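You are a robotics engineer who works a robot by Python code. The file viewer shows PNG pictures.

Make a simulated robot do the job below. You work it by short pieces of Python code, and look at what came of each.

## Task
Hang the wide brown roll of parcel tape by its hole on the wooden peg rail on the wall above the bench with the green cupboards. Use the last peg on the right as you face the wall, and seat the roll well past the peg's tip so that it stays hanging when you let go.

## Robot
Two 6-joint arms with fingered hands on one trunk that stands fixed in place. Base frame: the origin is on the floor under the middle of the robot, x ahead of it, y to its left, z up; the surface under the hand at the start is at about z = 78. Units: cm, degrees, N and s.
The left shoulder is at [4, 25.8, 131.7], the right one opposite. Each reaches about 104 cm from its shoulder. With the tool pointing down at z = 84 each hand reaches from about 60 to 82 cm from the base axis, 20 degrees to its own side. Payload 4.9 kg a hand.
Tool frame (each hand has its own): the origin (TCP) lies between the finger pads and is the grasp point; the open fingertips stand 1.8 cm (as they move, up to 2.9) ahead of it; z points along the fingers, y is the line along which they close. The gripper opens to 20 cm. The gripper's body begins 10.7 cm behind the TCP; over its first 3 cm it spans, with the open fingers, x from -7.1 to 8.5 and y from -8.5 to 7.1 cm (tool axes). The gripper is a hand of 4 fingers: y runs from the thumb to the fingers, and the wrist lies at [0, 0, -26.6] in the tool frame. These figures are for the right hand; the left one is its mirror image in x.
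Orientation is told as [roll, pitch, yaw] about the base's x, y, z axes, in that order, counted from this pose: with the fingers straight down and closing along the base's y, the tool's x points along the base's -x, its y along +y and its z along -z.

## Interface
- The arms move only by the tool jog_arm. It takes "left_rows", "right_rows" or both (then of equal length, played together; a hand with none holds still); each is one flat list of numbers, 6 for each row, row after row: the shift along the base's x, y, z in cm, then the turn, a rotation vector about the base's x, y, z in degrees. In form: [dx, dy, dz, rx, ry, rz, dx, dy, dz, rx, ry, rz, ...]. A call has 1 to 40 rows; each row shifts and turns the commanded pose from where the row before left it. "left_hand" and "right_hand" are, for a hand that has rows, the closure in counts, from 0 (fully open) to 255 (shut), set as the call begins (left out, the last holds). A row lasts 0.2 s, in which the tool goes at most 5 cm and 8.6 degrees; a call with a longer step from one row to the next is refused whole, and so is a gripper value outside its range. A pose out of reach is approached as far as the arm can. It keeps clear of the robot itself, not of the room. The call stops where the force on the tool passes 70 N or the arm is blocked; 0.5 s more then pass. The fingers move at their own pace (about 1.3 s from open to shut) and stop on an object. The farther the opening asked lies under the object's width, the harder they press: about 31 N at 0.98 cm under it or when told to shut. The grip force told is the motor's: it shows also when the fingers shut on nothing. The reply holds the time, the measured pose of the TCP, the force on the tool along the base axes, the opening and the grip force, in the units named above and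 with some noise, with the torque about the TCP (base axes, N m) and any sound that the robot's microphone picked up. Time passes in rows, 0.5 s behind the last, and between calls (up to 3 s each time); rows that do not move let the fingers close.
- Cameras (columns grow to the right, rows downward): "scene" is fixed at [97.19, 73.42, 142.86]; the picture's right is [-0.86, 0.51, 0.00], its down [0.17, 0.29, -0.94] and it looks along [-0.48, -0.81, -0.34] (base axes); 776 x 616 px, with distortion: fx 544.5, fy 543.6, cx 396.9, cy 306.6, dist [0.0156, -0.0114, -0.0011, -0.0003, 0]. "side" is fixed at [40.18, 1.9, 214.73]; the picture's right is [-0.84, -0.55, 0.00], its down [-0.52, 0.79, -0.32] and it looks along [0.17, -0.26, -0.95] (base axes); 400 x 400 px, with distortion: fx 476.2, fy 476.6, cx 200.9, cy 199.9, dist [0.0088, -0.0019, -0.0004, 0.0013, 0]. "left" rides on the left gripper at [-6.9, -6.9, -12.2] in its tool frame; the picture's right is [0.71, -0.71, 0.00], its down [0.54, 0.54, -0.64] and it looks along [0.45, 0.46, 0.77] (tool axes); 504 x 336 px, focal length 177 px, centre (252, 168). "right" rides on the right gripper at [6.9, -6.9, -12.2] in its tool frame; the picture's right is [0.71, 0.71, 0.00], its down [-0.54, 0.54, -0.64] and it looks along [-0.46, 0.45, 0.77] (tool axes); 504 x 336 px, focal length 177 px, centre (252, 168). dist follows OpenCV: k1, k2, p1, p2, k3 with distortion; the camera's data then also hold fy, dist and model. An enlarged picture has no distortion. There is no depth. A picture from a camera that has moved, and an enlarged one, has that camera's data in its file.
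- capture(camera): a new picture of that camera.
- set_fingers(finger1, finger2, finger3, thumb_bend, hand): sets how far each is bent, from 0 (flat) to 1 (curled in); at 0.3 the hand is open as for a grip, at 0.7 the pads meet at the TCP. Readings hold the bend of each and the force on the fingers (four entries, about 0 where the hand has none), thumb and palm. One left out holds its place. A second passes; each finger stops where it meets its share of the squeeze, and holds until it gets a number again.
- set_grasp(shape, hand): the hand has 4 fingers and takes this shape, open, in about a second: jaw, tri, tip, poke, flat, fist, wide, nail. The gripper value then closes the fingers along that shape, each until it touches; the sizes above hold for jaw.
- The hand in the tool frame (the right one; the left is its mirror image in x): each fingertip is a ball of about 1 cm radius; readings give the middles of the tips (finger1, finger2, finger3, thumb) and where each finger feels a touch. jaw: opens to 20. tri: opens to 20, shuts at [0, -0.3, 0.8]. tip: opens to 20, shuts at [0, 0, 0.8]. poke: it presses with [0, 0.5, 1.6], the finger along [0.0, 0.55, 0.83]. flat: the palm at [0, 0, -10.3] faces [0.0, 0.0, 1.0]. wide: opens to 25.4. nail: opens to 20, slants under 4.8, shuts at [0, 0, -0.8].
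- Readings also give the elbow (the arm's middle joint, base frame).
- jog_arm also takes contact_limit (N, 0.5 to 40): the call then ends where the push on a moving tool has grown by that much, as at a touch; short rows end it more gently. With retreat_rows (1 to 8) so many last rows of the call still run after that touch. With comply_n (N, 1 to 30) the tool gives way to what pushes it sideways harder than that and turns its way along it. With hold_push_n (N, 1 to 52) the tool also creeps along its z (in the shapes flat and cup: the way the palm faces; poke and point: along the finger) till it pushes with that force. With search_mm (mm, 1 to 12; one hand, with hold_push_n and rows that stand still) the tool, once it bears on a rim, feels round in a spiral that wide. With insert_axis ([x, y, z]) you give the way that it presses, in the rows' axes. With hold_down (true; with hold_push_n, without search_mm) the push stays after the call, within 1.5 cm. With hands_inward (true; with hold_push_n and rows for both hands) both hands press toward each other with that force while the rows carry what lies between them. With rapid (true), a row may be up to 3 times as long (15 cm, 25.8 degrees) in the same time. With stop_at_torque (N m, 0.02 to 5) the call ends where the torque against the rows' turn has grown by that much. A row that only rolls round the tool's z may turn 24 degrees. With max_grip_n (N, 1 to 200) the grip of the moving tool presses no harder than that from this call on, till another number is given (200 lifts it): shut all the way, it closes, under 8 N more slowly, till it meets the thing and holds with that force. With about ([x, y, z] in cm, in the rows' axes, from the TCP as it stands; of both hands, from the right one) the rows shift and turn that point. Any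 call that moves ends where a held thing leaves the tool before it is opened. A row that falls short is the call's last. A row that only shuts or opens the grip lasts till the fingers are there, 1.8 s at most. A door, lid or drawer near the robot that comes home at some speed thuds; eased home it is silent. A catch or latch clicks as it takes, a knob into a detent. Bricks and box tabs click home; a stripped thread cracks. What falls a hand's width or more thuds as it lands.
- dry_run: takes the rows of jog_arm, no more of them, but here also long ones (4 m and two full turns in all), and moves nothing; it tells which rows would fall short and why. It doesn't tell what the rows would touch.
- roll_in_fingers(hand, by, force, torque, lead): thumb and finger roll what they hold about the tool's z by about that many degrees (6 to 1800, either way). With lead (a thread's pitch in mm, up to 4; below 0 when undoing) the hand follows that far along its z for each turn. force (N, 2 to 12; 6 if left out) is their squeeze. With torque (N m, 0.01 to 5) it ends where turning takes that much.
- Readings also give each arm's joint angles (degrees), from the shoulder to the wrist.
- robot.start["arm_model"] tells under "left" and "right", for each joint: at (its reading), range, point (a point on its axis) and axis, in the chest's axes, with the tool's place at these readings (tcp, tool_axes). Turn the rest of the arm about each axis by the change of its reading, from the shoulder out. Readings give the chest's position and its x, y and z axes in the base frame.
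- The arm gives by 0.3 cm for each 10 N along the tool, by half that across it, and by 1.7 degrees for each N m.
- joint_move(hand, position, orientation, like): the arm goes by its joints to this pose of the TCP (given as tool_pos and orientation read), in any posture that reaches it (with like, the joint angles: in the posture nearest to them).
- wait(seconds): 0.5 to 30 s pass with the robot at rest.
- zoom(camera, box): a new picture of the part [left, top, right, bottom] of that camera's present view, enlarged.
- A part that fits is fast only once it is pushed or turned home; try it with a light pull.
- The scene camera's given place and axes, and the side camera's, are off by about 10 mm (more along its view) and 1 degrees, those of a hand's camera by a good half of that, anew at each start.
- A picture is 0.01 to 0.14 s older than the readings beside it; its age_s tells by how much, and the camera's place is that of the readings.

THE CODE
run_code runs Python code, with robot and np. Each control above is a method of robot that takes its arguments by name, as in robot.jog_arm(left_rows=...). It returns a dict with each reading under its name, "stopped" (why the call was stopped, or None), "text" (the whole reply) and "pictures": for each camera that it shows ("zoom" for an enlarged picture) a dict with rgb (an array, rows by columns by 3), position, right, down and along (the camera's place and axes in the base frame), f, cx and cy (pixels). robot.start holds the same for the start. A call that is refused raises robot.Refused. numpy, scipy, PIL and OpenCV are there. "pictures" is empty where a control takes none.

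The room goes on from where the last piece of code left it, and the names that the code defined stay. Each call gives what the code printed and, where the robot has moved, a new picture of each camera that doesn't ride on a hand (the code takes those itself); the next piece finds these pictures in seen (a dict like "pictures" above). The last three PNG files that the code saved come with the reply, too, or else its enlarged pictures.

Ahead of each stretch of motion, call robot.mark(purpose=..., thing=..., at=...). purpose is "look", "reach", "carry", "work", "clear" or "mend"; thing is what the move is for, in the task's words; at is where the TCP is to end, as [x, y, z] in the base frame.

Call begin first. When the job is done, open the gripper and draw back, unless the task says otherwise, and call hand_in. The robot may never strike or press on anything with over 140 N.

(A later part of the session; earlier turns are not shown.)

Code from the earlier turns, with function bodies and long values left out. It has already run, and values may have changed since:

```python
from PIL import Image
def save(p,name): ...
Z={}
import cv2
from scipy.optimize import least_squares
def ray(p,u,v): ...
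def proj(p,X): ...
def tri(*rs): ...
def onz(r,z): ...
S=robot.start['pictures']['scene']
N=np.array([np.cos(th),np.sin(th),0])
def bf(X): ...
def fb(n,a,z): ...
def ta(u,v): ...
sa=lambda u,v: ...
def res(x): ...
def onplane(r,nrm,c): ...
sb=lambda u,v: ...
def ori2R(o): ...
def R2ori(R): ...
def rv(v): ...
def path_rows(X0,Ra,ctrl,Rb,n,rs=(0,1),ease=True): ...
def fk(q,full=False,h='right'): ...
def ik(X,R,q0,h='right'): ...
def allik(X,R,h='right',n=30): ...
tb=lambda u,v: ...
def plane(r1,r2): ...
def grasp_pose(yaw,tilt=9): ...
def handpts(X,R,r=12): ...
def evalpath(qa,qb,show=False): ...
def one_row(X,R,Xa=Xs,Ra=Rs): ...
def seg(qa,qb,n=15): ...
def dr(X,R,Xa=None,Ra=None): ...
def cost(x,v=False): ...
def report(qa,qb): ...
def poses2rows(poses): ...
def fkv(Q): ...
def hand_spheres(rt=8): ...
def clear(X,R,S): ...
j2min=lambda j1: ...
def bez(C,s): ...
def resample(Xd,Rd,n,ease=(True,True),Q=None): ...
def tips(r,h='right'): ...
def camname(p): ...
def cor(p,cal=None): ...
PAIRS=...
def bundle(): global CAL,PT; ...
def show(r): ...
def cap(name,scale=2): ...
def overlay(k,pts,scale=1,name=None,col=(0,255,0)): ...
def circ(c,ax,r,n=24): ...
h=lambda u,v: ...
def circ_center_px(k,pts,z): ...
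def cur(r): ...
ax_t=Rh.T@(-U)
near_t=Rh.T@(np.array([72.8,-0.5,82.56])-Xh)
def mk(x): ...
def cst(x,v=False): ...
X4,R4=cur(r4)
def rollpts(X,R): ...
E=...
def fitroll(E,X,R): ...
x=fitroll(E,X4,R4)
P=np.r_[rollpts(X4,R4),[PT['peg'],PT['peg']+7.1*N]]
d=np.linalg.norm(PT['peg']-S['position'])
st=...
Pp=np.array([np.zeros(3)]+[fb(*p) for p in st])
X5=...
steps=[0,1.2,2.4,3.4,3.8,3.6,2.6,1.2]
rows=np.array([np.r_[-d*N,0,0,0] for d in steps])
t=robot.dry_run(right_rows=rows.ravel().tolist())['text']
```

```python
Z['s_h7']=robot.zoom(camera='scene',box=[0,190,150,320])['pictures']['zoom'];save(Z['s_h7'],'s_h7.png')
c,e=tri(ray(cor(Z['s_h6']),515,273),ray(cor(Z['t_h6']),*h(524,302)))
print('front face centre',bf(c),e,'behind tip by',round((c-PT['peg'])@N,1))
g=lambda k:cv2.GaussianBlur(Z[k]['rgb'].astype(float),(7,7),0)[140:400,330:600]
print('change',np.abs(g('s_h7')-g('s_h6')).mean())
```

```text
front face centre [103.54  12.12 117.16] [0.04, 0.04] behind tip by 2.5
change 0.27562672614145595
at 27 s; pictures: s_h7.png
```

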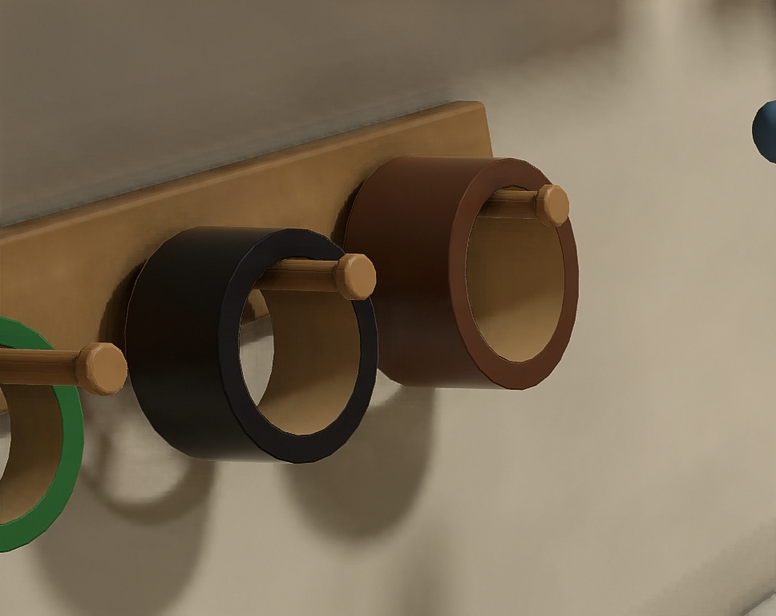

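Request:
hand_in()

```text
Handed in.
```

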